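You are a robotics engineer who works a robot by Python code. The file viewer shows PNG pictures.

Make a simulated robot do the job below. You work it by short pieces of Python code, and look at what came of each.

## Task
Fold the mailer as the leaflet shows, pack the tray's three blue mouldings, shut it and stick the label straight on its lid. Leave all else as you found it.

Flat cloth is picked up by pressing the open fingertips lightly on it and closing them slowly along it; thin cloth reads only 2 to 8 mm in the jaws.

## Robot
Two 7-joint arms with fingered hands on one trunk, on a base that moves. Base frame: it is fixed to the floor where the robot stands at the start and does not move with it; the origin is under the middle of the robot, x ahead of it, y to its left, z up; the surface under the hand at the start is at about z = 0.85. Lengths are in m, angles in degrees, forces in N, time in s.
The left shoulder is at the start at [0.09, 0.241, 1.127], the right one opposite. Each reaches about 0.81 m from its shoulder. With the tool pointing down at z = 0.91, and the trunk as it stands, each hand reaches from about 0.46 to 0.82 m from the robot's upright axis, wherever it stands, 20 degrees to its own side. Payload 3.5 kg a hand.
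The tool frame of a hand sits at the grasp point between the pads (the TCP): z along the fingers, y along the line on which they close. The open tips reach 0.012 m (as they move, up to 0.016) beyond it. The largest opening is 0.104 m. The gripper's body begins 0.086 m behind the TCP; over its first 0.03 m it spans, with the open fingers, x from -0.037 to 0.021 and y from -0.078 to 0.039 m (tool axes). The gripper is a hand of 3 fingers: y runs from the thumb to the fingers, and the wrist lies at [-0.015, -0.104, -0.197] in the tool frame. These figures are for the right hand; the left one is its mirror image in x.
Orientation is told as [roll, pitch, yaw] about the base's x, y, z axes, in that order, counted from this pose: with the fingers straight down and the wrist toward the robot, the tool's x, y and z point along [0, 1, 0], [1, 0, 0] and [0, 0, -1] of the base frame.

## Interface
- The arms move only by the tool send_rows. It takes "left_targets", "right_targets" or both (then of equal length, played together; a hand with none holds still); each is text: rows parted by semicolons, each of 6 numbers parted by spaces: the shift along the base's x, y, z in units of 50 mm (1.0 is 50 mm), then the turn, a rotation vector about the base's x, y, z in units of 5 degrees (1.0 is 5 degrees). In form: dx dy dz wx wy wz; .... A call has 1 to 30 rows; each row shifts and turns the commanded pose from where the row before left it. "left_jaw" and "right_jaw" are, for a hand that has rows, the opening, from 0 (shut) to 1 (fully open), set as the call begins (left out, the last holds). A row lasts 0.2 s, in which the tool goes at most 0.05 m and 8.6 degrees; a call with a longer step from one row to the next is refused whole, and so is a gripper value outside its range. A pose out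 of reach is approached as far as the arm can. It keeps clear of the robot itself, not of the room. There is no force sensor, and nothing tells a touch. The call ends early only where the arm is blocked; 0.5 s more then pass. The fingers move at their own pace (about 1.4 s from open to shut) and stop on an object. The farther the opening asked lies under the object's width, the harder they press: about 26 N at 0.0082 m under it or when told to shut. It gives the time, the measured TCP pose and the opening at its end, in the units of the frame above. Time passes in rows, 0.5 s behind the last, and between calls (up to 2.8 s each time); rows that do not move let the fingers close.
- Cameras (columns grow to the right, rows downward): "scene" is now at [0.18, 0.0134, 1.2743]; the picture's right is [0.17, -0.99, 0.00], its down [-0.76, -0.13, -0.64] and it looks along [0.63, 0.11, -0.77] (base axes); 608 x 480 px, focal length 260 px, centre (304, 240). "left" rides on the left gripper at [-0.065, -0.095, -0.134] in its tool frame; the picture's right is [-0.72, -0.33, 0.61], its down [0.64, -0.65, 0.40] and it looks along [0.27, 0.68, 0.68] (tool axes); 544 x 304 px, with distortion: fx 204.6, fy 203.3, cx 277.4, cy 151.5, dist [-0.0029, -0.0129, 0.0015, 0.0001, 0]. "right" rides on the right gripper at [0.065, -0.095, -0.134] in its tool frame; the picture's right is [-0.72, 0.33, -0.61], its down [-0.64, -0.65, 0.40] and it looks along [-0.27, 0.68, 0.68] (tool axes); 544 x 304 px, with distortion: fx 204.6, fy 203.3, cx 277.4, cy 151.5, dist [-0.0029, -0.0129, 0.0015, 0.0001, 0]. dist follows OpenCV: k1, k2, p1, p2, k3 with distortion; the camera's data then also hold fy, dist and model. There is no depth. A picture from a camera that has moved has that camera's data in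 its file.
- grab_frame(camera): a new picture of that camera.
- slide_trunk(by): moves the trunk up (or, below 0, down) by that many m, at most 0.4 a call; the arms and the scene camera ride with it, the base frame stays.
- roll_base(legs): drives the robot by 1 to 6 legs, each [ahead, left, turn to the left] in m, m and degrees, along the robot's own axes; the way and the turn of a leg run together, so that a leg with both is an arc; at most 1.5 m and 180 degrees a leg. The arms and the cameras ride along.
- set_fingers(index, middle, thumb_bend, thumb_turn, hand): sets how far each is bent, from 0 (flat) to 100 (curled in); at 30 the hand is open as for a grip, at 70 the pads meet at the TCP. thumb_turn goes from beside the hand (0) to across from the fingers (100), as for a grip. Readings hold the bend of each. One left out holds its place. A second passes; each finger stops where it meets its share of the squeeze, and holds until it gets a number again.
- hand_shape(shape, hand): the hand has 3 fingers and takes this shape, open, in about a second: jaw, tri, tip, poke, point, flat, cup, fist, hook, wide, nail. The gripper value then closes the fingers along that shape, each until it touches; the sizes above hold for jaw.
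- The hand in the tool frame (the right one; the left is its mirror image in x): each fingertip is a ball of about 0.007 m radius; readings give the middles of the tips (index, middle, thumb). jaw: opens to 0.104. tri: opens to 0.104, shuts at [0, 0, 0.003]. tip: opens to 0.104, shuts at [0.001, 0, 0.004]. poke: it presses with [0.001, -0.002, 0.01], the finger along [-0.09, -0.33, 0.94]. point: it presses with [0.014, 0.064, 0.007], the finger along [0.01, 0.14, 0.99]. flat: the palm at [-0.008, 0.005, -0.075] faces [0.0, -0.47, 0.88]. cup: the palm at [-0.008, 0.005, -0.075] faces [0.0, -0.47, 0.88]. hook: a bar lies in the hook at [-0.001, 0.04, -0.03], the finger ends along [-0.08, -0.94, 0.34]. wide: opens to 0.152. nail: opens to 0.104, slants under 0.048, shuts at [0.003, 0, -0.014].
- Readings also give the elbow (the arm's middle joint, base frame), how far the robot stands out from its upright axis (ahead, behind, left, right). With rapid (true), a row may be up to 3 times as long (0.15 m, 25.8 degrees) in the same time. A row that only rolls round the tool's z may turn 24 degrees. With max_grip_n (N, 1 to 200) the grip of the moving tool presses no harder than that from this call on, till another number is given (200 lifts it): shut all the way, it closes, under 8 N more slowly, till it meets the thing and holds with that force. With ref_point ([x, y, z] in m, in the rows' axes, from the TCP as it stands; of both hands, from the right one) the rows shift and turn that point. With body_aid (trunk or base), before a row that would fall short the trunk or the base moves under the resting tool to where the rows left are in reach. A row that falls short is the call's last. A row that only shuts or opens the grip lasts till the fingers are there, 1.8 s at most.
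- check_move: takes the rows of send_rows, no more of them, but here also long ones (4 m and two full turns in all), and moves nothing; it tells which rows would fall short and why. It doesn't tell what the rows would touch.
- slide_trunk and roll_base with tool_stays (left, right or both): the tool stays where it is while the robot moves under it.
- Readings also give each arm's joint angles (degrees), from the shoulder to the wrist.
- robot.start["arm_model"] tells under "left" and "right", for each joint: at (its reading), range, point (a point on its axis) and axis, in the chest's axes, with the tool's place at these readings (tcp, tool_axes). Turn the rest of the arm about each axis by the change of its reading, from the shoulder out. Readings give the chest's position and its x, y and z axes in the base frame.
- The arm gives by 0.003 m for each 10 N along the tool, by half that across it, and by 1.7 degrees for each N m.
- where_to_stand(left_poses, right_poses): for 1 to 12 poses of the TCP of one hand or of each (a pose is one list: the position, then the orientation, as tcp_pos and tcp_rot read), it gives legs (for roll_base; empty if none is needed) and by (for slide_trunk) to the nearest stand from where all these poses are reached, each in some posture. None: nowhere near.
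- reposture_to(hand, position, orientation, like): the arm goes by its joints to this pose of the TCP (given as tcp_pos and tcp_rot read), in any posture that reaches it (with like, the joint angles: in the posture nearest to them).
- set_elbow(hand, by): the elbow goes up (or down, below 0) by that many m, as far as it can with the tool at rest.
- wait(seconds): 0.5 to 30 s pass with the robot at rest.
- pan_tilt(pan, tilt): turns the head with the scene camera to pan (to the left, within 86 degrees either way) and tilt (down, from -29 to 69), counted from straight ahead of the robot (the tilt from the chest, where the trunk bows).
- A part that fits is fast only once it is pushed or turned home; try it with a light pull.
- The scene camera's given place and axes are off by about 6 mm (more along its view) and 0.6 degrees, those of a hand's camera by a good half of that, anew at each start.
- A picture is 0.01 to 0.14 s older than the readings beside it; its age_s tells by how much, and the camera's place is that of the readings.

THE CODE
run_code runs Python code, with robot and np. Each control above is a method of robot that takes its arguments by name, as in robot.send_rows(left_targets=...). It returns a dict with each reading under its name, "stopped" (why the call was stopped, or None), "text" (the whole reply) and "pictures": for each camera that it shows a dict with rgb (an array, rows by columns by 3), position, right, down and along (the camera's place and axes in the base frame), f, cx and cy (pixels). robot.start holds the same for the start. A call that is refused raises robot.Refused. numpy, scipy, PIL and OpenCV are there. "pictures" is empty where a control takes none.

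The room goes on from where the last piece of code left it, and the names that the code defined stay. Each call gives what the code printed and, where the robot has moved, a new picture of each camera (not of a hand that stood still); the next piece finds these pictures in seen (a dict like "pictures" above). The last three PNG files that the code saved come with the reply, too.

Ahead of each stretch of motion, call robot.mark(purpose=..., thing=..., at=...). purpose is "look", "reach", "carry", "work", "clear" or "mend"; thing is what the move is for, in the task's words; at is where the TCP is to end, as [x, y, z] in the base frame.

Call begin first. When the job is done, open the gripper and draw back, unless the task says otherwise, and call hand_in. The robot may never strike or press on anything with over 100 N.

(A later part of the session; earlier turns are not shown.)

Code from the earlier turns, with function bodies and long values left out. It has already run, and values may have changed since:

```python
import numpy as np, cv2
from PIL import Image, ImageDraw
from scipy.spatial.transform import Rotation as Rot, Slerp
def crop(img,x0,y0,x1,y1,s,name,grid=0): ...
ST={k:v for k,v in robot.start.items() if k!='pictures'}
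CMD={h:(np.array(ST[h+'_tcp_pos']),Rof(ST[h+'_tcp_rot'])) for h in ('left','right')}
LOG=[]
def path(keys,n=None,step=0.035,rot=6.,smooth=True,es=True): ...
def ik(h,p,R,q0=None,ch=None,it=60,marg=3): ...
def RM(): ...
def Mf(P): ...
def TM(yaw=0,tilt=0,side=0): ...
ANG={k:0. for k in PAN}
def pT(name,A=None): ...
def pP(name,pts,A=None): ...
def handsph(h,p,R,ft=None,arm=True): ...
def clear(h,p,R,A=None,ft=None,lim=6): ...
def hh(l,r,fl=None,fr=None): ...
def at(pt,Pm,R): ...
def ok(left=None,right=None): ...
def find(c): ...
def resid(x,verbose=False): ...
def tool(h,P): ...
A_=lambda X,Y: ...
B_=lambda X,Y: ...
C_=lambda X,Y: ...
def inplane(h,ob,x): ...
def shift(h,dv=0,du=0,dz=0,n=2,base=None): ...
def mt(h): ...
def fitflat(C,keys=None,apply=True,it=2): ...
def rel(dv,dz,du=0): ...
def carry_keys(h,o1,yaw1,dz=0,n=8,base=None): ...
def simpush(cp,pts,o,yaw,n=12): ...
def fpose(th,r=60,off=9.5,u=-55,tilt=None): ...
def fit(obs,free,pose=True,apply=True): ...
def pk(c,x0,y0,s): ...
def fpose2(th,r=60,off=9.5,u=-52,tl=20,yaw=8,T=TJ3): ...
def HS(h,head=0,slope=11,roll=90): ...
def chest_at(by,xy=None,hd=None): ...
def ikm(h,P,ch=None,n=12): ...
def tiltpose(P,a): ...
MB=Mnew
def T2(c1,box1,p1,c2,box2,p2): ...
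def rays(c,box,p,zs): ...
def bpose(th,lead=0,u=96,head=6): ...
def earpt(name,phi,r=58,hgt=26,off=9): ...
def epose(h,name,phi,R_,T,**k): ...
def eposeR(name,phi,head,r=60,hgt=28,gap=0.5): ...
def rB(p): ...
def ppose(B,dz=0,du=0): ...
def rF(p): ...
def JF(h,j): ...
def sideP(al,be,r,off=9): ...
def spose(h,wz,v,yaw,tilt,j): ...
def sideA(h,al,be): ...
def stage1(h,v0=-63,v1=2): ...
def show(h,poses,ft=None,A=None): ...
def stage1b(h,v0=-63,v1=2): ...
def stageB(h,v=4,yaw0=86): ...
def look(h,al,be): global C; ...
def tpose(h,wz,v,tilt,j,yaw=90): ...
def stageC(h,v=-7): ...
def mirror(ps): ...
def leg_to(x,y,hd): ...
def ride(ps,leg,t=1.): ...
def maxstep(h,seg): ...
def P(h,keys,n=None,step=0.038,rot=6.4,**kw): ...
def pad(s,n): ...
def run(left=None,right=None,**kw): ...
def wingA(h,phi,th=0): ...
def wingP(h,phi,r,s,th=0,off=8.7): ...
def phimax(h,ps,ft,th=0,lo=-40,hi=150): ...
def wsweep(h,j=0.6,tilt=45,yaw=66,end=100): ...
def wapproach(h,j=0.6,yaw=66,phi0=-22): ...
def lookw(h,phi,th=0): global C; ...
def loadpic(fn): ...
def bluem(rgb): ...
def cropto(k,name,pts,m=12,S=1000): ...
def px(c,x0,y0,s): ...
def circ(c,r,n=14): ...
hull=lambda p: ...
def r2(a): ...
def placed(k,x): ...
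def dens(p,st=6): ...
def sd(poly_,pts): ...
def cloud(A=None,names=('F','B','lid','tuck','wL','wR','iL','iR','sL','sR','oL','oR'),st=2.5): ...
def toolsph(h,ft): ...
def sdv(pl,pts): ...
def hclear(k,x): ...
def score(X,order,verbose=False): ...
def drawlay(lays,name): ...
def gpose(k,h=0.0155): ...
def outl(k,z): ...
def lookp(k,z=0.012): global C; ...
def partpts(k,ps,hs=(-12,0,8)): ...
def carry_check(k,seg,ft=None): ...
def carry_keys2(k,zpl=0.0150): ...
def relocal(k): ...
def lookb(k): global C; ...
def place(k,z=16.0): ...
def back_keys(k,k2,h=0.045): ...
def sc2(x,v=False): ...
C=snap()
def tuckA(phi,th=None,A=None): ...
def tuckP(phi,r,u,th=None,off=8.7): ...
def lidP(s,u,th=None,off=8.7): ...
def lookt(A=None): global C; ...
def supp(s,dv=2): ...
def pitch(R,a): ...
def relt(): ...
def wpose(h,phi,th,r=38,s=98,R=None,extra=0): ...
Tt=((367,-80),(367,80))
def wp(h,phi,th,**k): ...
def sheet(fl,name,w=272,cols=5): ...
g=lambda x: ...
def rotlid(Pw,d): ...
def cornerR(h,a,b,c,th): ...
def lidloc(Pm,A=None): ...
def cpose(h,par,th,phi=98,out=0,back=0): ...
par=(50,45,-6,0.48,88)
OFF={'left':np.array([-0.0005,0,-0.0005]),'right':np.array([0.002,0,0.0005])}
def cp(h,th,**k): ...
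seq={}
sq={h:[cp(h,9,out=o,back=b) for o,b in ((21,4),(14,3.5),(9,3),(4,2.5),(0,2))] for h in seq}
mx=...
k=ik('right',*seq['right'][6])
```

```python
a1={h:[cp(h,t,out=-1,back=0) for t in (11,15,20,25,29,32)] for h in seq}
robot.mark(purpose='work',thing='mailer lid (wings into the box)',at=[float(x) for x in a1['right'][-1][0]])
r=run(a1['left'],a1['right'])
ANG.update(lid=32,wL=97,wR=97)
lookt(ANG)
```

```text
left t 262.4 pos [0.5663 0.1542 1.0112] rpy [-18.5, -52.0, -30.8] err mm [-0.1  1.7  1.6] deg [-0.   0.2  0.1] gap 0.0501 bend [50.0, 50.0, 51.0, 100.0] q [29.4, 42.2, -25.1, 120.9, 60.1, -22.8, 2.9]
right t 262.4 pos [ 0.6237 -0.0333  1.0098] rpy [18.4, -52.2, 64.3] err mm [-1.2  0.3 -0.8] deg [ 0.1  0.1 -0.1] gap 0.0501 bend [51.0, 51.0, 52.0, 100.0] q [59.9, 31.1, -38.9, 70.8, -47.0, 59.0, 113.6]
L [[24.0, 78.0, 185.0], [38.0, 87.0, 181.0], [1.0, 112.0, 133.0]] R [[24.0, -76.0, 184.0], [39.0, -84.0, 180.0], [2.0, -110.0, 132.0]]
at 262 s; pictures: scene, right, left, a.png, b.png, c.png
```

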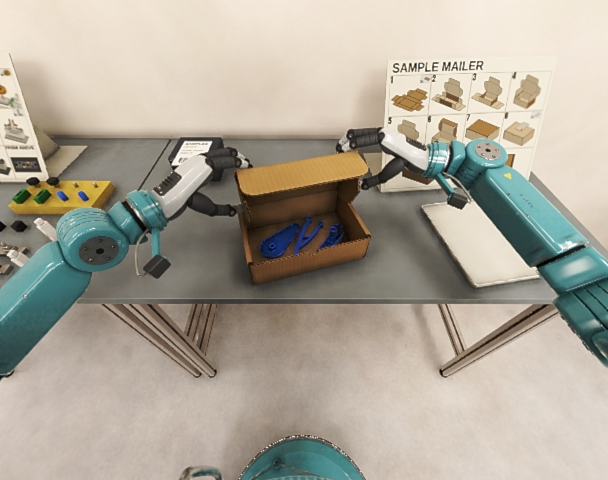

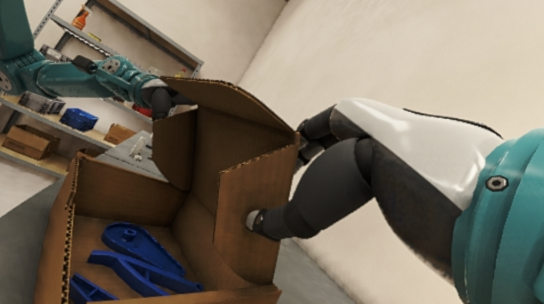

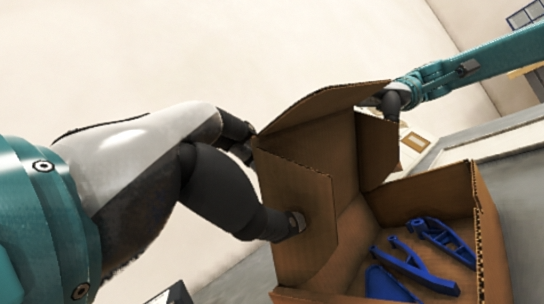

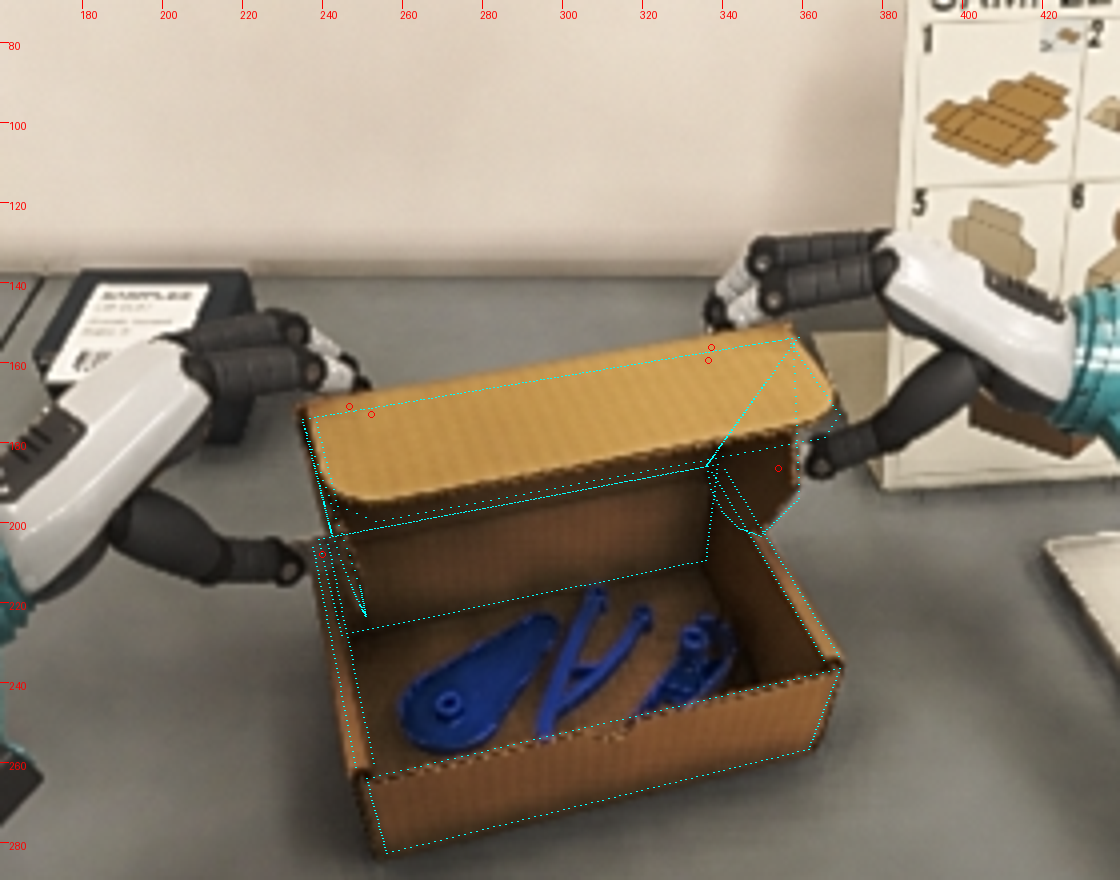

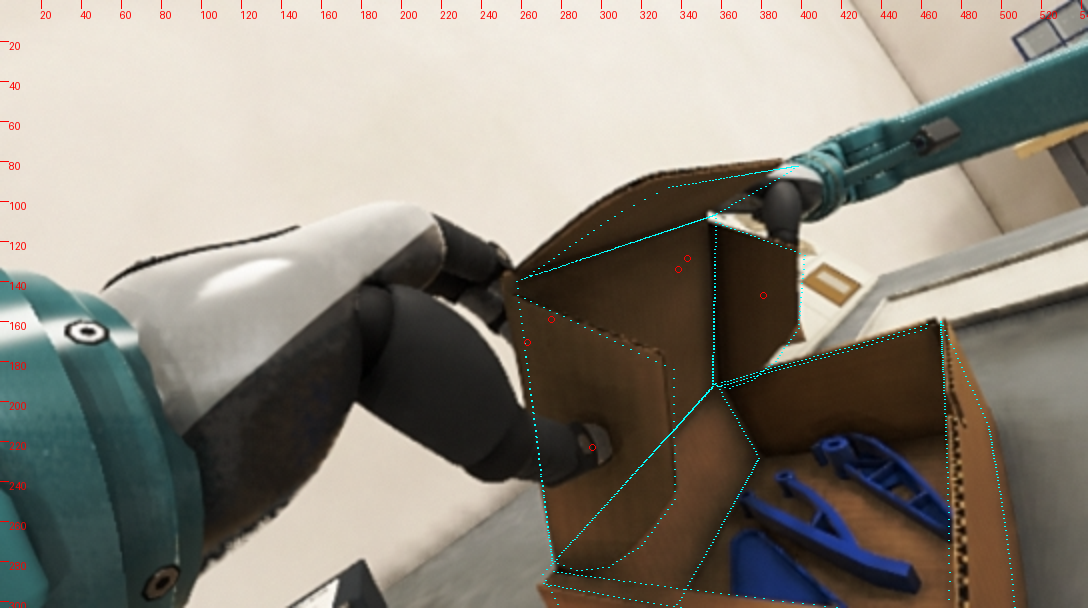

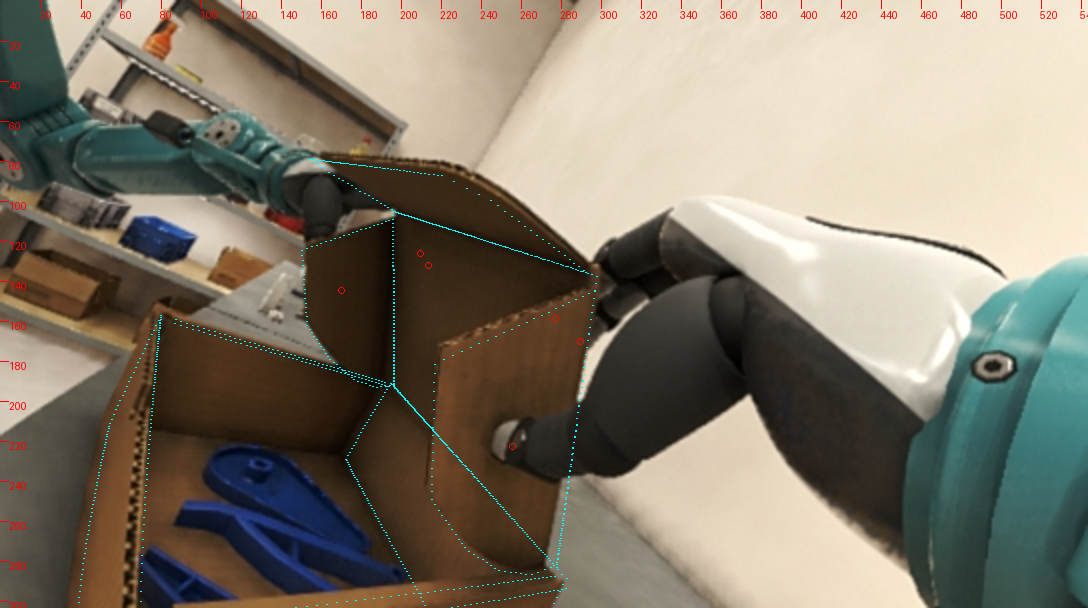

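```python
g2=lambda x:(255*np.clip(x/160.,0,1)**0.7).astype(np.uint8)
crop(g2(C['left']['rgb']),335,150,425,220,11,'a.png',10); crop(g2(C['right']['rgb']),130,150,220,220,11,'b.png',10)
A_=np.hstack([cv2.resize(g2(C['left']['rgb'][240:304,255:345]),None,fx=7,fy=7,interpolation=cv2.INTER_CUBIC),cv2.resize(g2(C['right']['rgb'][240:304,205:295]),None,fx=7,fy=7,interpolation=cv2.INTER_CUBIC)])
Image.fromarray(A_).save('c.png')
```

```text
at 262 s; pictures: a.png, b.png, c.png
```

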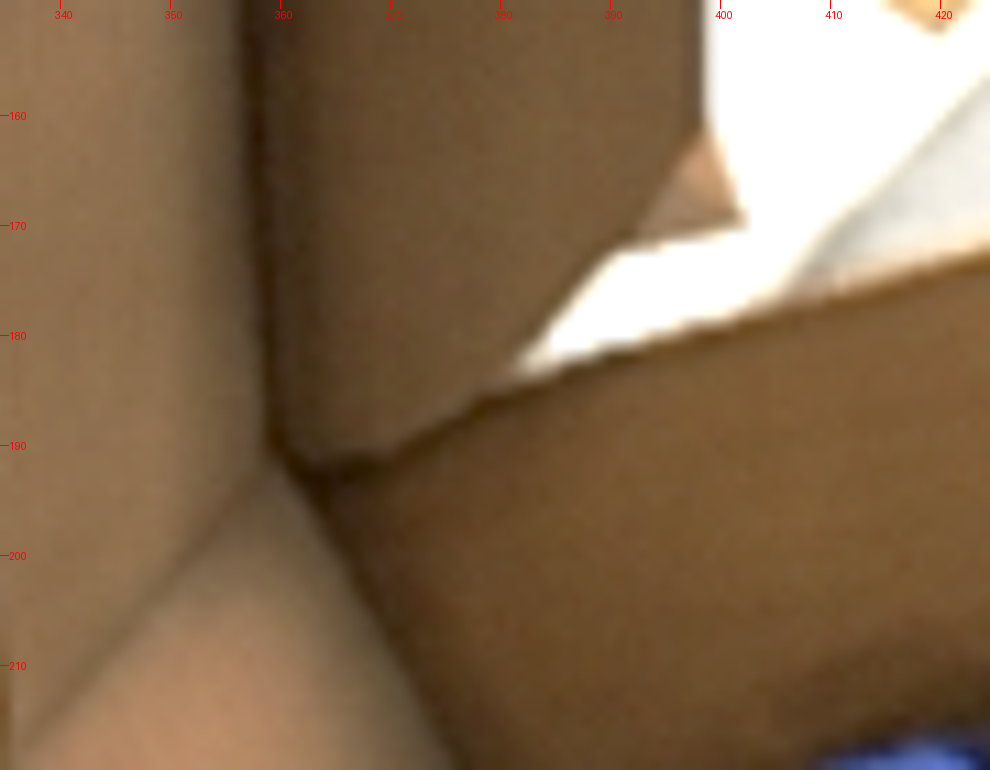

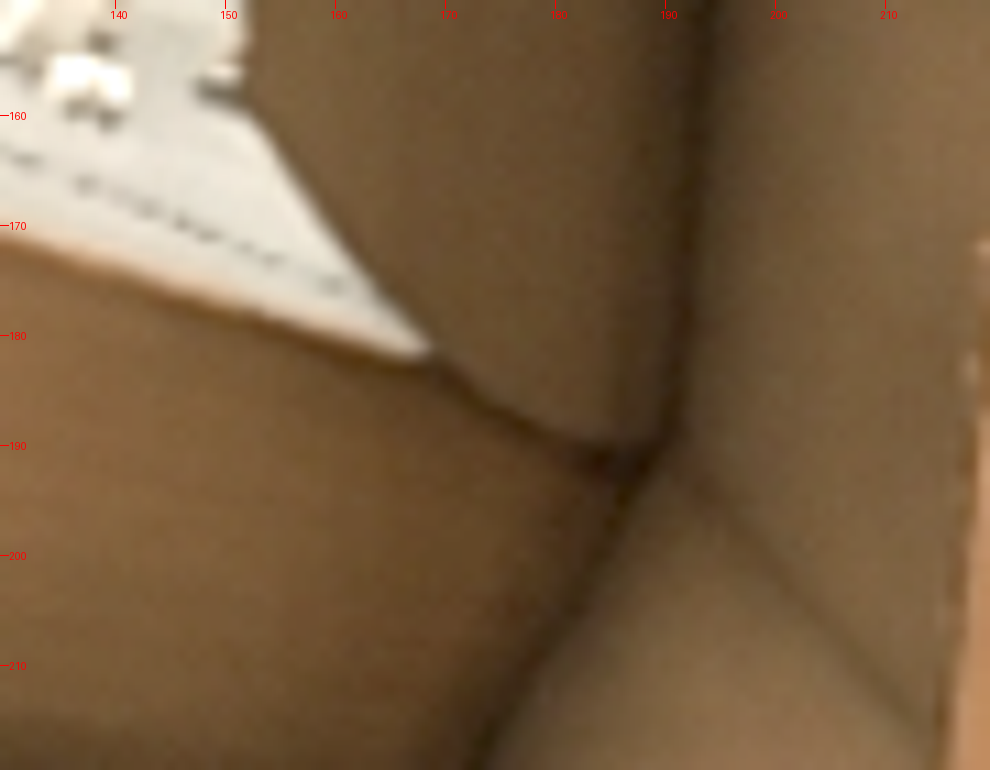

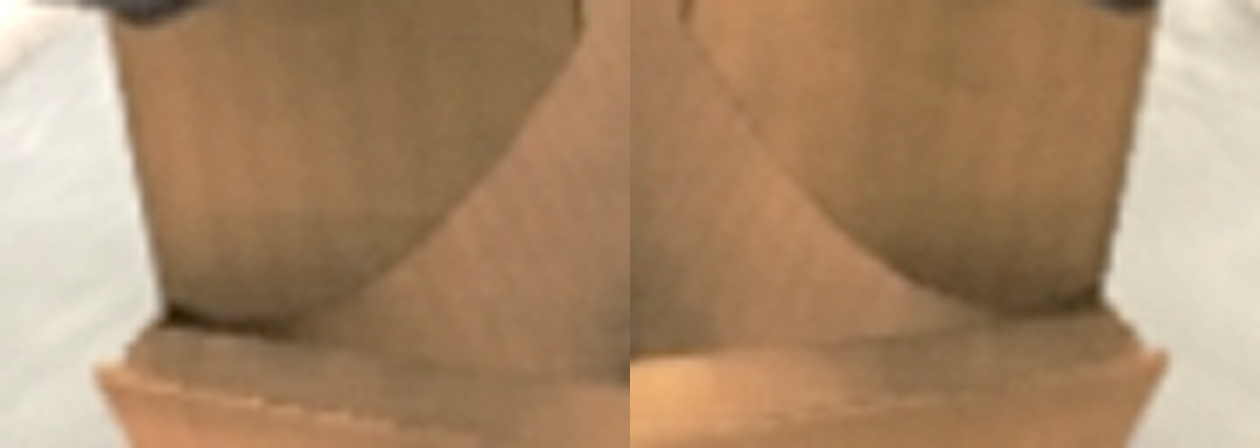

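```python
ths=(35,40,46,52,57,60)
a2={h:[cp(h,t,out=-1,back=0) for t in ths] for h in seq}
bad=False
for h in a2:
    for ps,t in list(zip(a2[h],ths))[-3:]:
        A=dict(ANG); A['lid']=t-2; c_=clear(h,*ps,A,None,10); print(h,t,c_)
        bad|=any(v[1]<2 for k,v in c_.items() if k[0] in 'soiF')
if not bad:
    robot.mark(purpose='work',thing='mailer lid (wings into the box)',at=[float(x) for x in a2['right'][-1][0]])
    r=run(a2['left'],a2['right'])
    ANG.update(lid=58,wL=96,wR=96)
    lookt(ANG)
```

```text
left 52 {'lid': ('indextip', -4.3), 'tuck': ('index', 6.4), 'wL': ('thumbtip', -0.6)}
left 57 {'lid': ('indextip', -4.3), 'tuck': ('index', 6.4), 'wL': ('thumbtip', -0.6), 'sL': ('thumb', 9.0)}
left 60 {'lid': ('indextip', -4.3), 'tuck': ('index', 6.4), 'eFL': ('thumb', 8.9), 'wL': ('thumbtip', -0.6), 'oL': ('thumb', 4.9), 'sL': ('thumb', 4.2), 'iL': ('thumbtip', 7.4)}
right 52 {'lid': ('indextip', -2.3), 'tuck': ('index', 8.7), 'wR': ('thumbtip', -0.6)}
right 57 {'lid': ('indextip', -2.4), 'tuck': ('index', 8.6), 'wR': ('thumbtip', -0.6)}
right 60 {'lid': ('indextip', -2.5), 'tuck': ('index', 8.5), 'wR': ('thumbtip', -0.5), 'oR': ('thumb', 5.9), 'sR': ('thumb', 5.2), 'iR': ('thumbtip', 8.4)}
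left t 264.1 pos [0.5357 0.1442 0.9707] rpy [31.8, -63.1, -74.1] err mm [-0.  1.  1.] deg [-0.1 -0.1  0.2] gap 0.0502 bend [51.0, 50.0, 50.0, 100.0] q [26.9, 50.9, -44.0, 118.6, 49.9, 11.8, -16.4]
right t 264.1 pos [ 0.5932 -0.0429  0.9702] rpy [-31.9, -63.0, 107.8] err mm [-1.  -0.1 -0.5] deg [ 0.1 -0.1 -0. ] gap 0.0501 bend [51.0, 51.0, 51.0, 100.0] q [44.3, 26.7, -25.6, 72.3, -42.7, 67.5, 77.5]
L [[-21.0, 78.0, 146.0], [-7.0, 86.0, 149.0], [-16.0, 112.0, 88.0]] R [[-21.0, -77.0, 146.0], [-5.0, -84.0, 149.0], [-15.0, -109.0, 90.0]]
at 264 s; pictures: scene, right, left, a.png, b.png, c.png
```

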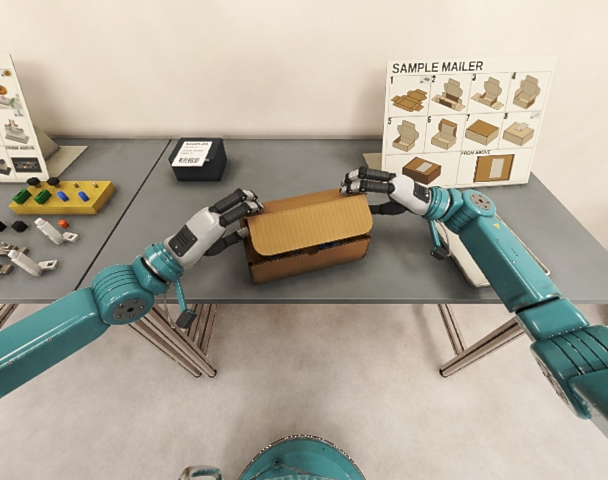

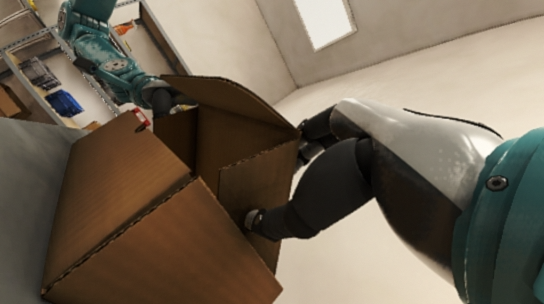

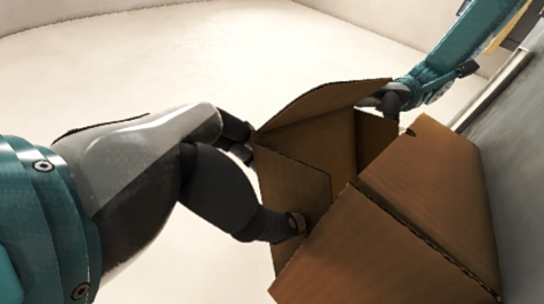

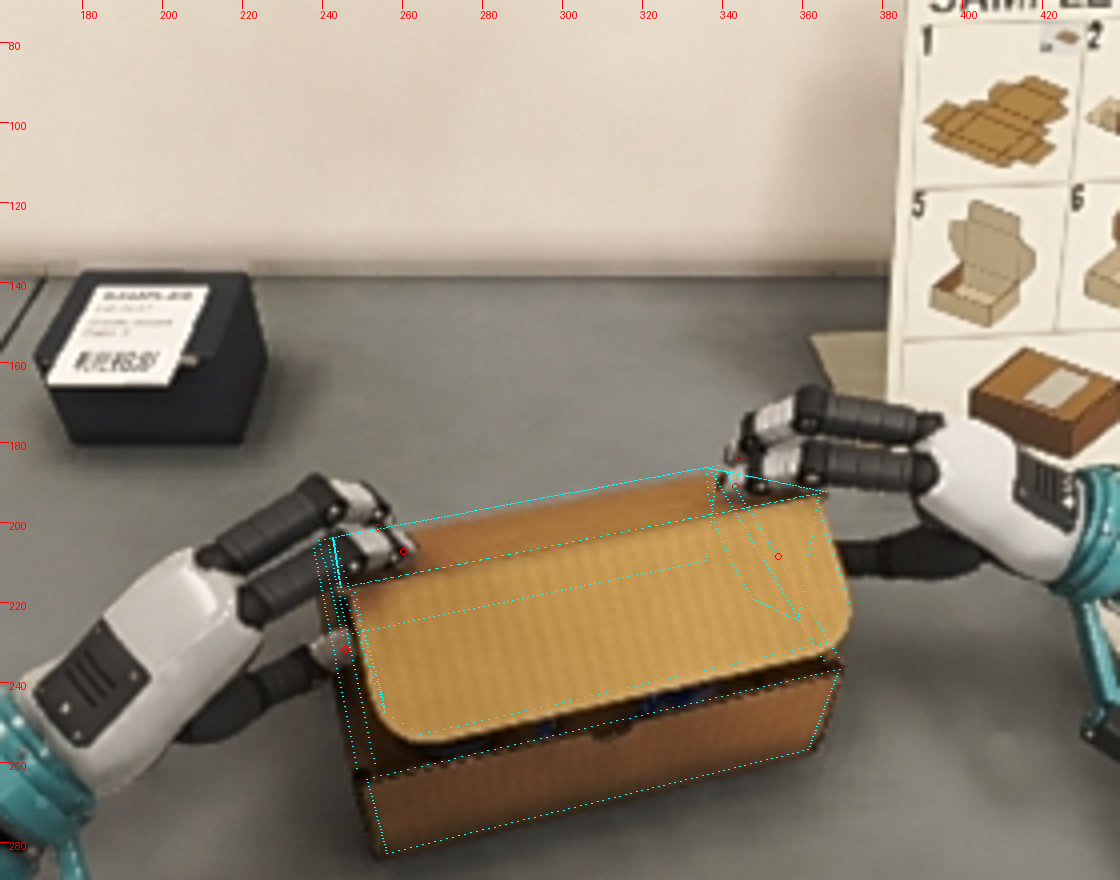

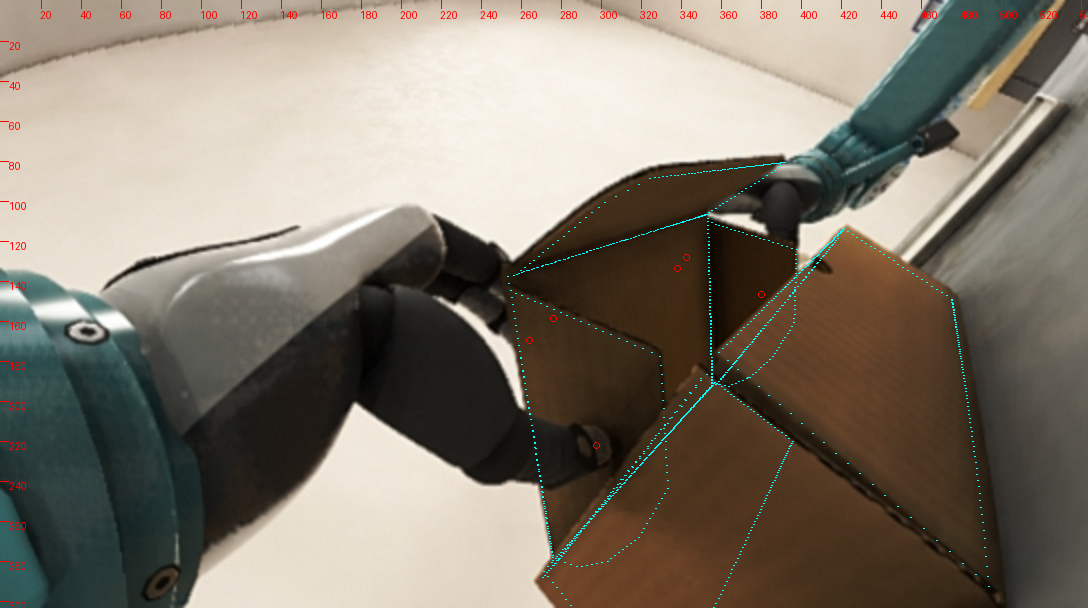

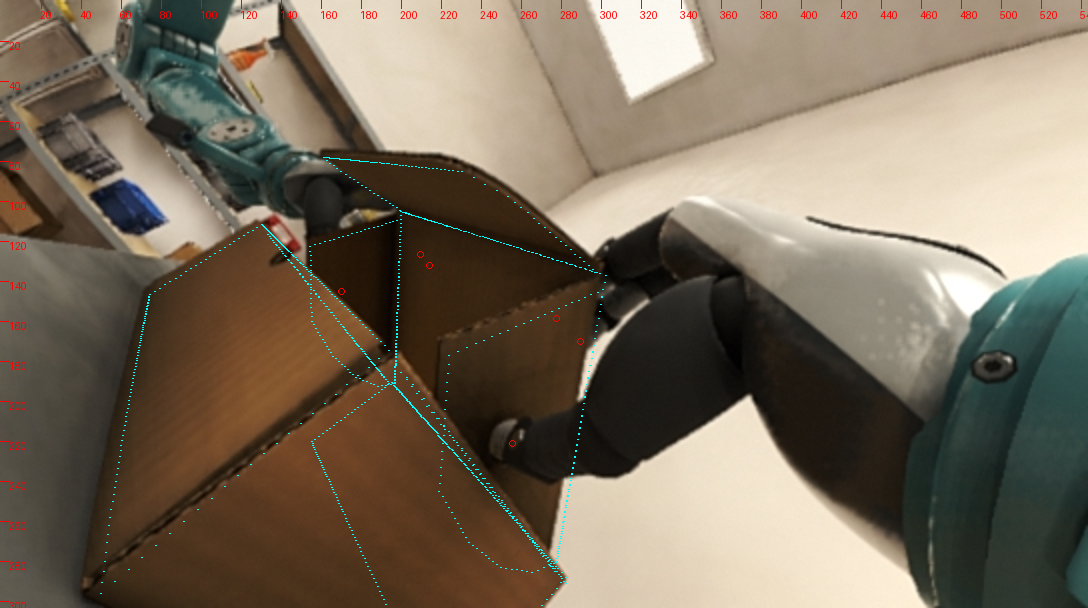

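```python
l=pk(C['left'],0,0,2); r_=pk(C['right'],0,0,2); s=pk(C['scene'],160,70,4)
obs=[l('wL',(274,171),662,349),l('lid',(301,107),503,271),l('tuck',Tt,670,165),l('tuck',Tt,770,157),
 l('base',(78,118,74),535,581),l('base',(-78,-116,0),953,297),l('F',(-150,-114.5),846,225),l('base',(-78,118,74),700,364),
 r_('wR',(274,-171),440,338),r_('lid',(301,-107),604,266),r_('tuck',Tt,330,151),r_('tuck',Tt,430,155),
 r_('base',(-78,-118,0),82,590),r_('base',(-78,116,0),143,289),r_('F',(-150,114.5),258,222),r_('base',(78,-118,74),567,578),
 s('base',(-78,116,0),375,857),s('base',(-78,-116,0),815,750),s('F',(-150,114.5),364,778),s('F',(-150,-114.5),841,667),s('tuck',Tt,430,741),s('tuck',Tt,800,655)]
fit(obs,['wL','wR','lid','tuck','F'])
print(MB)
def pinch(th,phi,j=0.47,r=35,u=0,lift=0,yaw=0):
    """right hand: fingers on the lid, thumb on the tuck"""
    ft=np.array(JF('right',j)); f=(ft[0]+ft[1])/2; S=(f[1]-ft[2][1])*1000*np.cos(np.radians(yaw)); ph=np.radians(phi)
    t=np.array([150+r*np.cos(ph)+8.9*np.sin(ph),r*np.sin(ph)-8.9*np.cos(ph)]); nf=-8.5-lift
    al=np.degrees(np.arcsin((t[1]-nf)/S)); A=dict(ANG); A['lid']=th
    R=pitch(TM(yaw,0),al-(90-(th+ANG['B']-90)))
    return at(ft[2],pP('lid',[(151+t[0],u,1.5+t[1])],A)[0],R)
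for th,phi in ((57,55),(57,80),(57,106),(66,106),(74,98)):
    ps=pinch(th,phi); A=tuckA(phi,th); show('right',[ps],JF('right',0.47),A); print(np.round(lidloc(Mf(ps[0]+np.array(JF('right',.47))@ps[1].T),A)).tolist(),ikm('right',ps,n=2))
for yaw,tilt in ((-87,0),(-87,10),(-87,20)):
    R=TM(yaw,tilt); ps=at(JF('left',1)[0],(86,-15,64),R); show('left',[ps],JF('left',1)); print(ikm('left',ps,n=3),hh(ps,pinch(57,106),JF('left',1),JF('right',.47)))
```

```text
shift [-2.5  2.7] dyaw 0.02 {'wL': np.float64(99.4), 'wR': np.float64(101.5), 'lid': np.float64(57.6), 'tuck': np.float64(59.4), 'F': np.float64(85.8)} res [-0.4 -0.3 -0.1  1.1 -0.4 -0.   1.6  0.1  2.9 -0.  -0.4  0.9  3.   1.8 -0.7  0.5 -1.6  1.5  0.   0.7 -1.6  2.2 -0.5  0.5  0.3 -0.5 -2.1  0.4  1.3  1.6 -1.7
  1.7 -0.7  1.6 -1.2  1.6 -1.6 -1.2]
{'o': array([0.578 , 0.0572, 0.8503]), 'yaw': np.float64(16.755873213619978)}
[0.531 0.043 1.006] [ 0.  4. 17.] tips [[-18, 6, 150], [-18, -11, 150], [-82, 0, 155]] {'lid': ('indextip', -0.9), 'tuck': ('thumbtip', -0.1)}
[[122.0, 6.0, -8.0], [122.0, -11.0, -8.0], [177.0, -0.0, 24.0]] (13, [83.0, 15.0, -61.0, 108.0, 49.0, -102.0, 59.0], np.float64(1.087))
[0.535 0.044 0.997] [ 0. -6. 17.] tips [[-13, 6, 147], [-13, -11, 147], [-77, 0, 140]] {'lid': ('indextip', -0.8), 'tuck': ('thumbtip', -0.1)}
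[[116.0, 6.0, -8.0], [116.0, -11.0, -8.0], [165.0, -0.0, 33.0]] (25, [134.0, 15.0, -122.0, 116.0, 62.0, -53.0, 98.0], np.float64(1.316))
[0.546 0.047 0.988] [  0. -10.  17.] tips [[-2, 6, 139], [-2, -11, 139], [-65, 0, 129]] {'lid': ('middletip', -0.7), 'tuck': ('thumbtip', -0.1)}
[[102.0, 6.0, -8.0], [102.0, -11.0, -8.0], [149.0, 0.0, 36.0]] (28, [125.0, 19.0, -116.0, 116.0, 52.0, -61.0, 98.0], np.float64(1.273))
[0.538 0.045 0.97 ] [  0. -19.  17.] tips [[-11, 6, 126], [-11, -11, 126], [-72, 0, 106]] {'lid': ('middletip', -0.7), 'tuck': ('thumbtip', -0.1)}
[[102.0, 6.0, -8.0], [102.0, -11.0, -8.0], [149.0, 0.0, 36.0]] (20, [62.0, 19.0, -61.0, 124.0, 13.0, -94.0, 56.0], np.float64(0.991))
[0.528 0.042 0.954] [  0. -27.  17.] tips [[-22, 6, 114], [-22, -11, 114], [-79, 0, 86]] {'F': ('thumbtip', 4.3), 'lid': ('indextip', -0.7), 'tuck': ('thumbtip', -0.1)}
[[107.0, 6.0, -8.0], [107.0, -11.0, -8.0], [154.0, 0.0, 36.0]] (16, [84.0, 27.0, -91.0, 128.0, 10.0, -86.0, 86.0], np.float64(1.081))
[0.65  0.125 0.918] [  0.   0. -70.] tips [[86, -15, 64], [103, -14, 64], [86, 104, 65]] {'B': ('thumb', -3.0), 'lid': ('thumb', -3.0), 'eBL': ('thumbtip', 4.2), 'wL': ('thumb', 0.5), 'sL': ('thumb', 5.0), 'iL': ('thumbtip', 4.4)}
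(46, [88.0, 23.0, -76.0, 64.0, 97.0, -62.0, -36.0], np.float64(1.106)) (60, 'palm', 'index')
[0.65  0.125 0.908] [  0. -10. -70.] tips [[86, -15, 64], [103, -14, 64], [86, 103, 44]] {'B': ('thumb', -6.2), 'lid': ('thumb', -4.8), 'eBL': ('thumb', 3.5), 'wL': ('thumb', -0.9), 'sL': ('thumb', 2.9), 'iL': ('thumb', 1.8)}
(52, [89.0, 29.0, -86.0, 69.0, 112.0, -48.0, -44.0], np.float64(1.109)) (63, 'index', 'index')
[0.651 0.123 0.898] [  0. -20. -70.] tips [[86, -15, 64], [103, -14, 64], [86, 97, 24]] {'B': ('thumb', -7.7), 'lid': ('thumb', -7.5), 'eBL': ('thumb', 1.7), 'wL': ('thumb', -5.0), 'oL': ('thumb', 3.9), 'sL': ('thumb', -0.5), 'iL': ('thumb', -0.4)}
(53, [74.0, 30.0, -65.0, 70.0, 106.0, -49.0, -51.0], np.float64(1.049)) (68, 'index', 'index')
at 264 s; pictures: none, as the robot has not moved
```

```python
def pinch(th,phi,j=0.47,r=35,u=0,lift=0,side=35):
    """right hand: middle finger on the lid, thumb on the tuck"""
    ft=np.array(JF('right',j)); ph=np.radians(phi); Rs=RM().T@TM(0,0,side)
    k=1 if side>0 else 0; d=Rs@(ft[k]-ft[2])*1000; S=np.hypot(d[0],d[2]); a0=np.degrees(np.arctan2(d[2],d[0]))
    t=np.array([150+r*np.cos(ph)+8.9*np.sin(ph),r*np.sin(ph)-8.9*np.cos(ph)]); nf=-8.5-lift
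    al=np.degrees(np.arcsin((t[1]-nf)/S)); A=dict(ANG); A['lid']=th
    R=pitch(TM(0,0,side),al-a0-(90-(th+ANG['B']-90)))
    return at(ft[2],pP('lid',[(151+t[0],u,1.5+t[1])],A)[0],R)
for side in (25,40):
  for th,phi in ((57,55),(57,80),(57,106),(66,106),(74,98)):
    ps=pinch(th,phi,side=side); A=tuckA(phi,th); show('right',[ps],JF('right',0.47),A); print('    ',np.round(lidloc(Mf(ps[0]+np.array(JF('right',.47))@ps[1].T),A)).tolist(),np.round(ik('right',*ps)[0]),round(np.degrees(Rot.from_matrix(ps[1]@CMD['right'][1].T).magnitude())))
for yaw,tilt,pt in ((-87,0,-15),(-87,10,-20),(-87,15,-25)):
    R=pitch(TM(yaw,tilt),pt); ps=at(JF('left',1)[0],(86,-25,66),R); show('left',[ps],JF('left',1)); print(ikm('left',ps,n=3),hh(ps,pinch(57,106),JF('left',1),JF('right',.47)),round(np.degrees(Rot.from_matrix(ps[1]@CMD['left'][1].T).magnitude())))
```

```text
[0.531 0.042 1.009] [25. -1. 17.] tips [[-18, 6, 158], [-18, -10, 151], [-82, 0, 155]] {'lid': ('middletip', 0.0), 'tuck': ('thumbtip', -0.1)}
     [[126.0, 6.0, -14.0], [122.0, -10.0, -9.0], [177.0, 0.0, 24.0]] [ 147.   16. -144.  115.   53.  -11.  123.] 90
[0.535 0.043 1.   ] [ 25. -11.  17.] tips [[-14, 6, 154], [-13, -10, 147], [-77, 0, 140]] {'lid': ('middletip', 0.0), 'tuck': ('thumbtip', -0.1)}
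     [[121.0, 6.0, -14.0], [116.0, -10.0, -9.0], [165.0, -0.0, 33.0]] [ 134.   28. -132.  121.   31.  -29.  128.] 81
[0.545 0.046 0.99 ] [ 25. -15.  17.] tips [[-4, 6, 147], [-2, -10, 140], [-65, 0, 129]] {'lid': ('middletip', -0.0), 'tuck': ('thumbtip', -0.1)}
     [[108.0, 6.0, -13.0], [103.0, -10.0, -8.0], [149.0, 0.0, 36.0]] [ 125.   31. -126.  121.   26.  -34.  124.] 78
[0.537 0.043 0.972] [ 25. -24.  17.] tips [[-14, 6, 133], [-11, -10, 127], [-72, 0, 106]] {'lid': ('middletip', -0.0), 'tuck': ('thumbtip', -0.1)}
     [[108.0, 6.0, -13.0], [103.0, -10.0, -8.0], [149.0, 0.0, 36.0]] [ 102.   40. -108.  126.   12.  -46.  112.] 71
[0.527 0.041 0.956] [ 25. -32.  17.] tips [[-26, 6, 121], [-22, -10, 115], [-79, 0, 86]] {'F': ('thumbtip', 4.3), 'lid': ('middletip', 0.0), 'tuck': ('thumbtip', -0.1)}
     [[113.0, 6.0, -13.0], [108.0, -10.0, -9.0], [154.0, 0.0, 36.0]] [ 83.  44. -96. 129.  -3. -50. 105.] 65
[0.531 0.041 1.009] [40. -3. 17.] tips [[-18, 5, 161], [-18, -8, 151], [-82, 0, 155]] {'lid': ('middletip', 0.0), 'tuck': ('thumbtip', -0.1)}
     [[128.0, 5.0, -17.0], [122.0, -8.0, -9.0], [177.0, -0.0, 24.0]] [ 138.   28. -141.  116.    1.   -8.  169.] 88
[0.535 0.042 1.   ] [ 40. -13.  17.] tips [[-15, 5, 158], [-13, -8, 147], [-77, 0, 140]] {'lid': ('middletip', 0.0), 'tuck': ('thumbtip', -0.1)}
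     [[124.0, 5.0, -16.0], [116.0, -8.0, -9.0], [165.0, -0.0, 33.0]] [ 126.   37. -131.  120.    3.  -19.  150.] 79
[0.545 0.045 0.991] [ 40. -17.  17.] tips [[-5, 5, 150], [-2, -8, 140], [-65, 0, 129]] {'lid': ('middletip', 0.0), 'tuck': ('thumbtip', -0.1)}
     [[111.0, 5.0, -15.0], [103.0, -8.0, -9.0], [149.0, 0.0, 36.0]] [ 118.   38. -125.  118.   -1.  -22.  146.] 75
[0.537 0.043 0.972] [ 40. -26.  17.] tips [[-16, 5, 136], [-11, -8, 127], [-72, 0, 106]] {'lid': ('middletip', -0.0), 'tuck': ('thumbtip', -0.1)}
     [[111.0, 5.0, -15.0], [103.0, -8.0, -8.0], [149.0, 0.0, 36.0]] [  98.   46. -110.  121.   -9.  -27.  132.] 68
[0.527 0.04  0.956] [ 40. -34.  17.] tips [[-28, 5, 124], [-22, -8, 115], [-79, 0, 86]] {'F': ('thumbtip', 4.3), 'lid': ('middletip', 0.0), 'tuck': ('thumbtip', -0.1)}
     [[116.0, 5.0, -15.0], [107.0, -8.0, -9.0], [154.0, 0.0, 36.0]] [ 78.  49. -95. 122. -21. -28. 125.] 61
[0.654 0.116 0.919] [-15.   1. -70.] tips [[86, -25, 66], [102, -24, 62], [86, 94, 67]] {'B': ('thumbtip', -1.1), 'lid': ('thumb', 1.3)}
(30, [88.0, 8.0, -66.0, 32.0, 102.0, -78.0, -48.0], np.float64(1.111)) (81, 'index', 'middle') 76
[0.651 0.115 0.909] [-20.  -8. -67.] tips [[86, -25, 66], [102, -24, 60], [79, 93, 48]] {'B': ('thumbtip', -7.5), 'lid': ('thumb', -2.1)}
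(33, [81.0, 11.0, -52.0, 35.0, 99.0, -78.0, -49.0], np.float64(1.077)) (87, 'index', 'middle') 71
[0.649 0.113 0.905] [-26. -12. -64.] tips [[86, -25, 66], [101, -24, 59], [73, 90, 39]] {'B': ('thumb', -9.6), 'lid': ('thumb', -0.4)}
(29, [80.0, 11.0, -53.0, 31.0, 106.0, -77.0, -51.0], np.float64(1.073)) (92, 'index', 'middle') 71
at 264 s; pictures: none, as the robot has not moved
```

```python
print(LOG[-1][:1800])
import re
for t in LOG[-32:]:
    m=re.findall(r'right_tcp_pos[^\[]*(\[[^\]]*\])',t); m2=re.findall(r'right_tcp_rot[^\[]*(\[[^\]]*\])',t); m3=re.findall(r'right_joint angles[^\[]*(\[[^\]]*\])',t)
    print(m,m2,m3)
```

```text
t: 264.1
left_tcp_pos: [0.5357, 0.1442, 0.9707]
left_tcp_rot: [31.8, -63.1, -74.1]
left_finger_gap: 0.0502
left_shape: jaw
left_bend: [51.0, 50.0, 50.0, 100.0]
left_fingertips: [[-0.0061, 0.032, 0.0041], [0.0111, 0.0314, 0.0041], [0.0001, -0.0349, 0.0028]]
left_joint angles: [26.9, 50.9, -44.0, 118.6, 49.9, 11.8, -16.4]
left_elbow: [0.1947, 0.5111, 0.9715]
right_tcp_pos: [0.5932, -0.0429, 0.9702]
right_tcp_rot: [-31.9, -63.0, 107.8]
right_finger_gap: 0.0501
right_shape: jaw
right_bend: [51.0, 51.0, 51.0, 100.0]
right_fingertips: [[0.0064, 0.0324, 0.004], [-0.0109, 0.032, 0.0045], [0.0007, -0.0325, 0.0033]]
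right_joint angles: [44.3, 26.7, -25.6, 72.3, -42.7, 67.5, 77.5]
right_elbow: [0.288, -0.3159, 0.9481]
left joints allow a turn about the tool's z of: [140.0, -40.0]
right joints allow a turn about the tool's z of: [270.0, -360.0]
trunk travel left (down, up): [-0.256, 0.498]
robot x, y, heading: [0.0341, 0.0514, 0.1]
stands out: [0.582, 0.24, 0.538, 0.436]
chest position: [0.0938, 0.0492, 1.1617]
chest axes: [[0.9863, 0.0032, -0.165], [-0.0032, 1.0, -0.0001], [0.165, 0.0006, 0.9863]]
head pan, tilt: [0.0, 49.9]
['[0.6663, -0.1272, 0.9734]'] ['[0.2, -44.9, 64.1]'] ['[59.9, 41.3, -42.0, 70.7, 130.5, -50.9, -74.6]']
['[0.581, -0.0806, 0.9767]'] ['[0.0, -45.0, 63.9]'] ['[50.7, 52.7, -45.3, 100.6, 126.6, -32.3, -63.2]']
['[0.6704, -0.3345, 0.9102]'] ['[-0.2, -0.2, 5.3]'] ['[78.2, 56.3, -66.9, 78.5, 67.1, -56.7, 17.3]']
['[0.6699, -0.3354, 0.8664]'] ['[-0.1, -0.2, 8.9]'] ['[73.5, 54.8, -67.0, 74.4, 68.9, -50.6, 10.8]']
['[0.6699, -0.3352, 0.866]'] ['[-0.1, -0.1, 8.9]'] ['[73.5, 54.7, -67.0, 74.3, 69.0, -50.6, 10.7]']
['[0.5685, 0.04, 0.9366]'] ['[0.2, 0.1, 51.0]'] ['[83.3, 25.7, -73.3, 97.8, 65.0, -66.0, 19.3]']
['[0.57, 0.0425, 0.8655]'] ['[0.1, 0.0, 50.8]'] ['[76.5, 25.0, -77.2, 94.1, 58.7, -58.4, 18.1]']
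['[0.5377, 0.0084, 0.9542]'] ['[-0.1, -0.3, 46.9]'] ['[83.7, 33.4, -72.4, 110.0, 63.3, -69.1, 28.1]']
['[0.6001, -0.3526, 0.8668]'] ['[0.2, -0.3, 8.9]'] ['[67.6, 68.9, -66.8, 92.5, 68.1, -47.7, 17.9]']
['[0.6002, -0.3527, 0.8667]'] ['[0.1, 0.1, 8.9]'] ['[67.7, 68.7, -66.8, 92.3, 68.2, -47.9, 17.7]']
['[0.5384, -0.0027, 0.9383]'] ['[0.0, -0.1, 37.4]'] ['[81.8, 34.3, -73.0, 113.1, 56.0, -72.4, 39.5]']
['[0.5408, 0.0005, 0.8661]'] ['[0.2, -0.4, 37.4]'] ['[74.2, 33.7, -77.5, 109.2, 46.9, -64.5, 39.5]']
['[0.5359, -0.0077, 0.9495]'] ['[-0.1, -0.3, 36.1]'] ['[83.0, 35.0, -72.7, 114.8, 56.3, -73.9, 41.6]']
['[0.5235, -0.337, 0.8947]'] ['[0.1, -0.1, 5.9]'] ['[66.9, 83.1, -67.6, 115.8, 61.7, -50.4, 35.4]']
['[0.5285, -0.3349, 0.8662]'] ['[0.1, -0.7, 5.8]'] ['[63.5, 81.4, -69.3, 113.6, 56.8, -45.9, 37.7]']
['[0.527, -0.3364, 0.8662]'] ['[0.1, -0.7, 5.8]'] ['[63.4, 81.7, -69.3, 113.7, 56.9, -45.7, 37.6]']
['[0.5258, -0.3371, 0.8943]'] ['[0.1, -1.0, 5.8]'] ['[65.5, 83.4, -67.0, 115.9, 60.3, -48.9, 36.2]']
['[0.5701, 0.1038, 0.9432]'] ['[0.0, -0.2, 33.5]'] ['[84.5, 12.4, -75.2, 93.5, 49.9, -75.1, 45.1]']
['[0.5708, 0.1136, 0.8654]'] ['[0.1, -0.3, 34.0]'] ['[77.7, 10.9, -80.3, 88.6, 42.8, -67.0, 45.6]']
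['[0.5666, 0.1073, 0.9449]'] ['[0.2, -0.4, 34.0]'] ['[85.2, 12.3, -75.6, 94.1, 50.3, -75.2, 45.6]']
['[0.5874, 0.0343, 0.9728]'] ['[-0.5, -65.2, 13.3]'] ['[60.2, 27.9, -87.7, 114.0, -51.2, -73.4, 94.4]']
['[0.5867, 0.0342, 0.9714]'] ['[-0.7, -65.3, 13.6]'] ['[60.1, 28.0, -87.8, 114.2, -51.5, -73.5, 94.4]']
['[0.5881, 0.0341, 0.9725]'] ['[-0.4, -65.2, 13.4]'] ['[60.2, 28.0, -87.7, 114.1, -51.1, -73.4, 94.3]']
['[0.5835, 0.0332, 0.9996]'] ['[-0.2, -65.5, 14.3]'] ['[62.6, 29.3, -86.6, 118.4, -47.8, -73.6, 91.6]']
['[0.5924, 0.0362, 0.9744]'] ['[0.2, -65.5, 14.1]'] ['[60.3, 28.1, -87.1, 113.2, -51.3, -71.4, 95.4]']
['[0.5988, 0.039, 0.9528]'] ['[0.0, -65.1, 14.0]'] ['[59.9, 27.0, -88.7, 109.0, -53.2, -70.6, 98.9]']
['[0.6546, -0.1001, 0.993]'] ['[-0.1, -45.3, 74.6]'] ['[64.4, 35.6, -40.0, 64.2, -51.2, 63.6, 104.7]']
['[0.6384, -0.0743, 0.9928]'] ['[0.0, -45.2, 75.2]'] ['[61.5, 35.7, -39.6, 72.1, -53.9, 59.3, 108.7]']
['[0.588, -0.0881, 0.9224]'] ['[0.0, -45.2, 75.3]'] ['[47.3, 41.0, -37.1, 81.1, -51.0, 55.8, 101.0]']
['[0.6624, -0.024, 1.0287]'] ['[38.6, -34.7, 50.4]'] ['[77.0, 23.5, -48.9, 49.1, -50.8, 67.5, 134.6]']
['[0.6237, -0.0333, 1.0098]'] ['[18.4, -52.2, 64.3]'] ['[59.9, 31.1, -38.9, 70.8, -47.0, 59.0, 113.6]']
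['[0.5932, -0.0429, 0.9702]'] ['[-31.9, -63.0, 107.8]'] ['[44.3, 26.7, -25.6, 72.3, -42.7, 67.5, 77.5]']
at 264 s; pictures: none, as the robot has not moved
```

```python
JP=0.45; SIDE=30
OFF['right']=np.array([0.0012,0,0.0003])
def pn(th,phi,**k):
    k.setdefault('r',44); p,R=pinch(th,phi,j=JP,side=SIDE,**k); return (p+OFF['right'],R)
fR=np.array(JF('right',JP))
def up(ps,v=0,u=0,z=0): return (ps[0]+RM()@np.array([v,u,z])/1000,ps[1])
th0=ANG['lid']
end=pn(th0,58); p0,R0_=CMD['right']
sl_=Slerp([0,1],Rot.from_matrix([R0_,end[1]]))
Rmid=TM(45,45,10)
keys=[up(CMD['right'],-2,-16,8), at(fR[1],(-15,-92,200),Rmid), at(fR[1],(-24,-40,188),TM(12,18,25)), up(end,-2,-3,12), end]
sr=P('right',keys)
A=dict(ANG); A.update(wL=90,wR=90)
show('right',sr,fR,A)
def simq(h,poses,sub=4):
    q=np.array(ST[h+'_joint angles'],float); prev=CMD[h]
    for ps in poses:
        for x in path([prev,ps],n=sub,es=False): k=ik(h,*x,q0=q); q=k[0]
        prev=ps; print(np.round(q).astype(int),round(k[1],4),np.round(k[3][3],2))
simq('right',sr)
print(ok(None,sr+[pn(th0,a) for a in (70,85,100,108)]+[pn(t,108) for t in (62,68,73)]))
```

```text
[ 0.597 -0.059  0.98 ] [-31. -63. 106.] tips [[-18, -97, 154], [-4, -105, 158], [-14, -128, 100]] {'lid': ('indextip', 3.6)}
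[ 0.596 -0.059  0.99 ] [-22. -62.  96.] tips [[-17, -96, 163], [-2, -104, 166], [-18, -128, 110]] {}
[ 0.592 -0.058  1.001] [-12. -60.  85.] tips [[-17, -94, 175], [-3, -103, 176], [-24, -127, 122]] {}
[ 0.586 -0.056  1.013] [ -3. -57.  74.] tips [[-19, -91, 186], [-5, -101, 187], [-32, -124, 135]] {}
[ 0.579 -0.054  1.024] [  5. -53.  65.] tips [[-22, -87, 196], [-9, -98, 195], [-43, -119, 147]] {'lid': ('thumbtip', 5.8), 'wR': ('thumbtip', 3.2)}
[ 0.57  -0.052  1.032] [ 11. -47.  56.] tips [[-25, -83, 202], [-13, -94, 200], [-54, -114, 156]] {'lid': ('thumbtip', 1.6), 'tuck': ('thumbtip', 4.4), 'wR': ('thumbtip', 5.5)}
[ 0.564 -0.048  1.034] [ 16. -42.  48.] tips [[-27, -78, 203], [-16, -91, 199], [-63, -107, 161]] {'tuck': ('thumbtip', 2.4)}
[ 0.558 -0.042  1.036] [ 20. -37.  41.] tips [[-27, -72, 202], [-17, -85, 198], [-69, -98, 164]] {}
[ 0.553 -0.032  1.037] [ 23. -31.  35.] tips [[-26, -63, 201], [-18, -77, 195], [-74, -85, 168]] {}
[ 0.548 -0.02   1.037] [ 24. -26.  29.] tips [[-25, -52, 199], [-19, -66, 193], [-78, -70, 171]] {}
[ 0.542 -0.006  1.038] [ 25. -21.  25.] tips [[-26, -39, 197], [-21, -54, 191], [-81, -53, 174]] {}
[0.535 0.007 1.038] [ 26. -17.  21.] tips [[-27, -26, 195], [-24, -41, 188], [-85, -36, 176]] {}
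[0.522 0.029 1.027] [ 29. -15.  18.] tips [[-32, -3, 183], [-30, -18, 176], [-91, -10, 166]] {}
[0.521 0.038 1.008] [ 30. -14.  17.] tips [[-30, 5, 165], [-28, -9, 157], [-90, 0, 148]] {'lid': ('middletip', 0.9), 'tuck': ('thumbtip', 0.7)}
[ 45  28 -25  72 -42  68  79] 0.0 [ 0.29 -0.32  0.95]
[ 45  31 -26  78 -43  62  86] 0.0 [ 0.29 -0.34  0.96]
[ 44  35 -28  85 -45  55  95] 0.0001 [ 0.28 -0.35  0.96]
[ 45  40 -31  93 -49  47 106] 0.0 [ 0.28 -0.37  0.98]
[ 48  45 -36 100 -53  38 119] 0.0 [ 0.27 -0.39  1.  ]
[ 54  51 -43 106 -60  31 136] 0.0 [ 0.27 -0.41  1.03]
[ 63  56 -54 111 -72  25 157] 0.0 [ 0.27 -0.43  1.06]
[ 107   60 -107  116  -64    4  169] 0.0001 [ 0.29 -0.44  1.17]
[ 132   50 -136  119  -47   -9  169] 0.0 [ 0.3  -0.41  1.25]
[ 141   42 -144  122  -31  -14  166] 0.0 [ 0.31 -0.38  1.3 ]
[ 144   37 -144  123   -8  -16  154] 0.0 [ 0.31 -0.36  1.32]
[ 146   31 -144  124    6  -18  150] 0.0 [ 0.31 -0.33  1.34]
[ 144   28 -141  126    9  -24  153] 0.0001 [ 0.33 -0.32  1.33]
[ 139   27 -140  126    7  -27  154] 0.0 [ 0.34 -0.31  1.32]
True
at 264 s; pictures: scene
```

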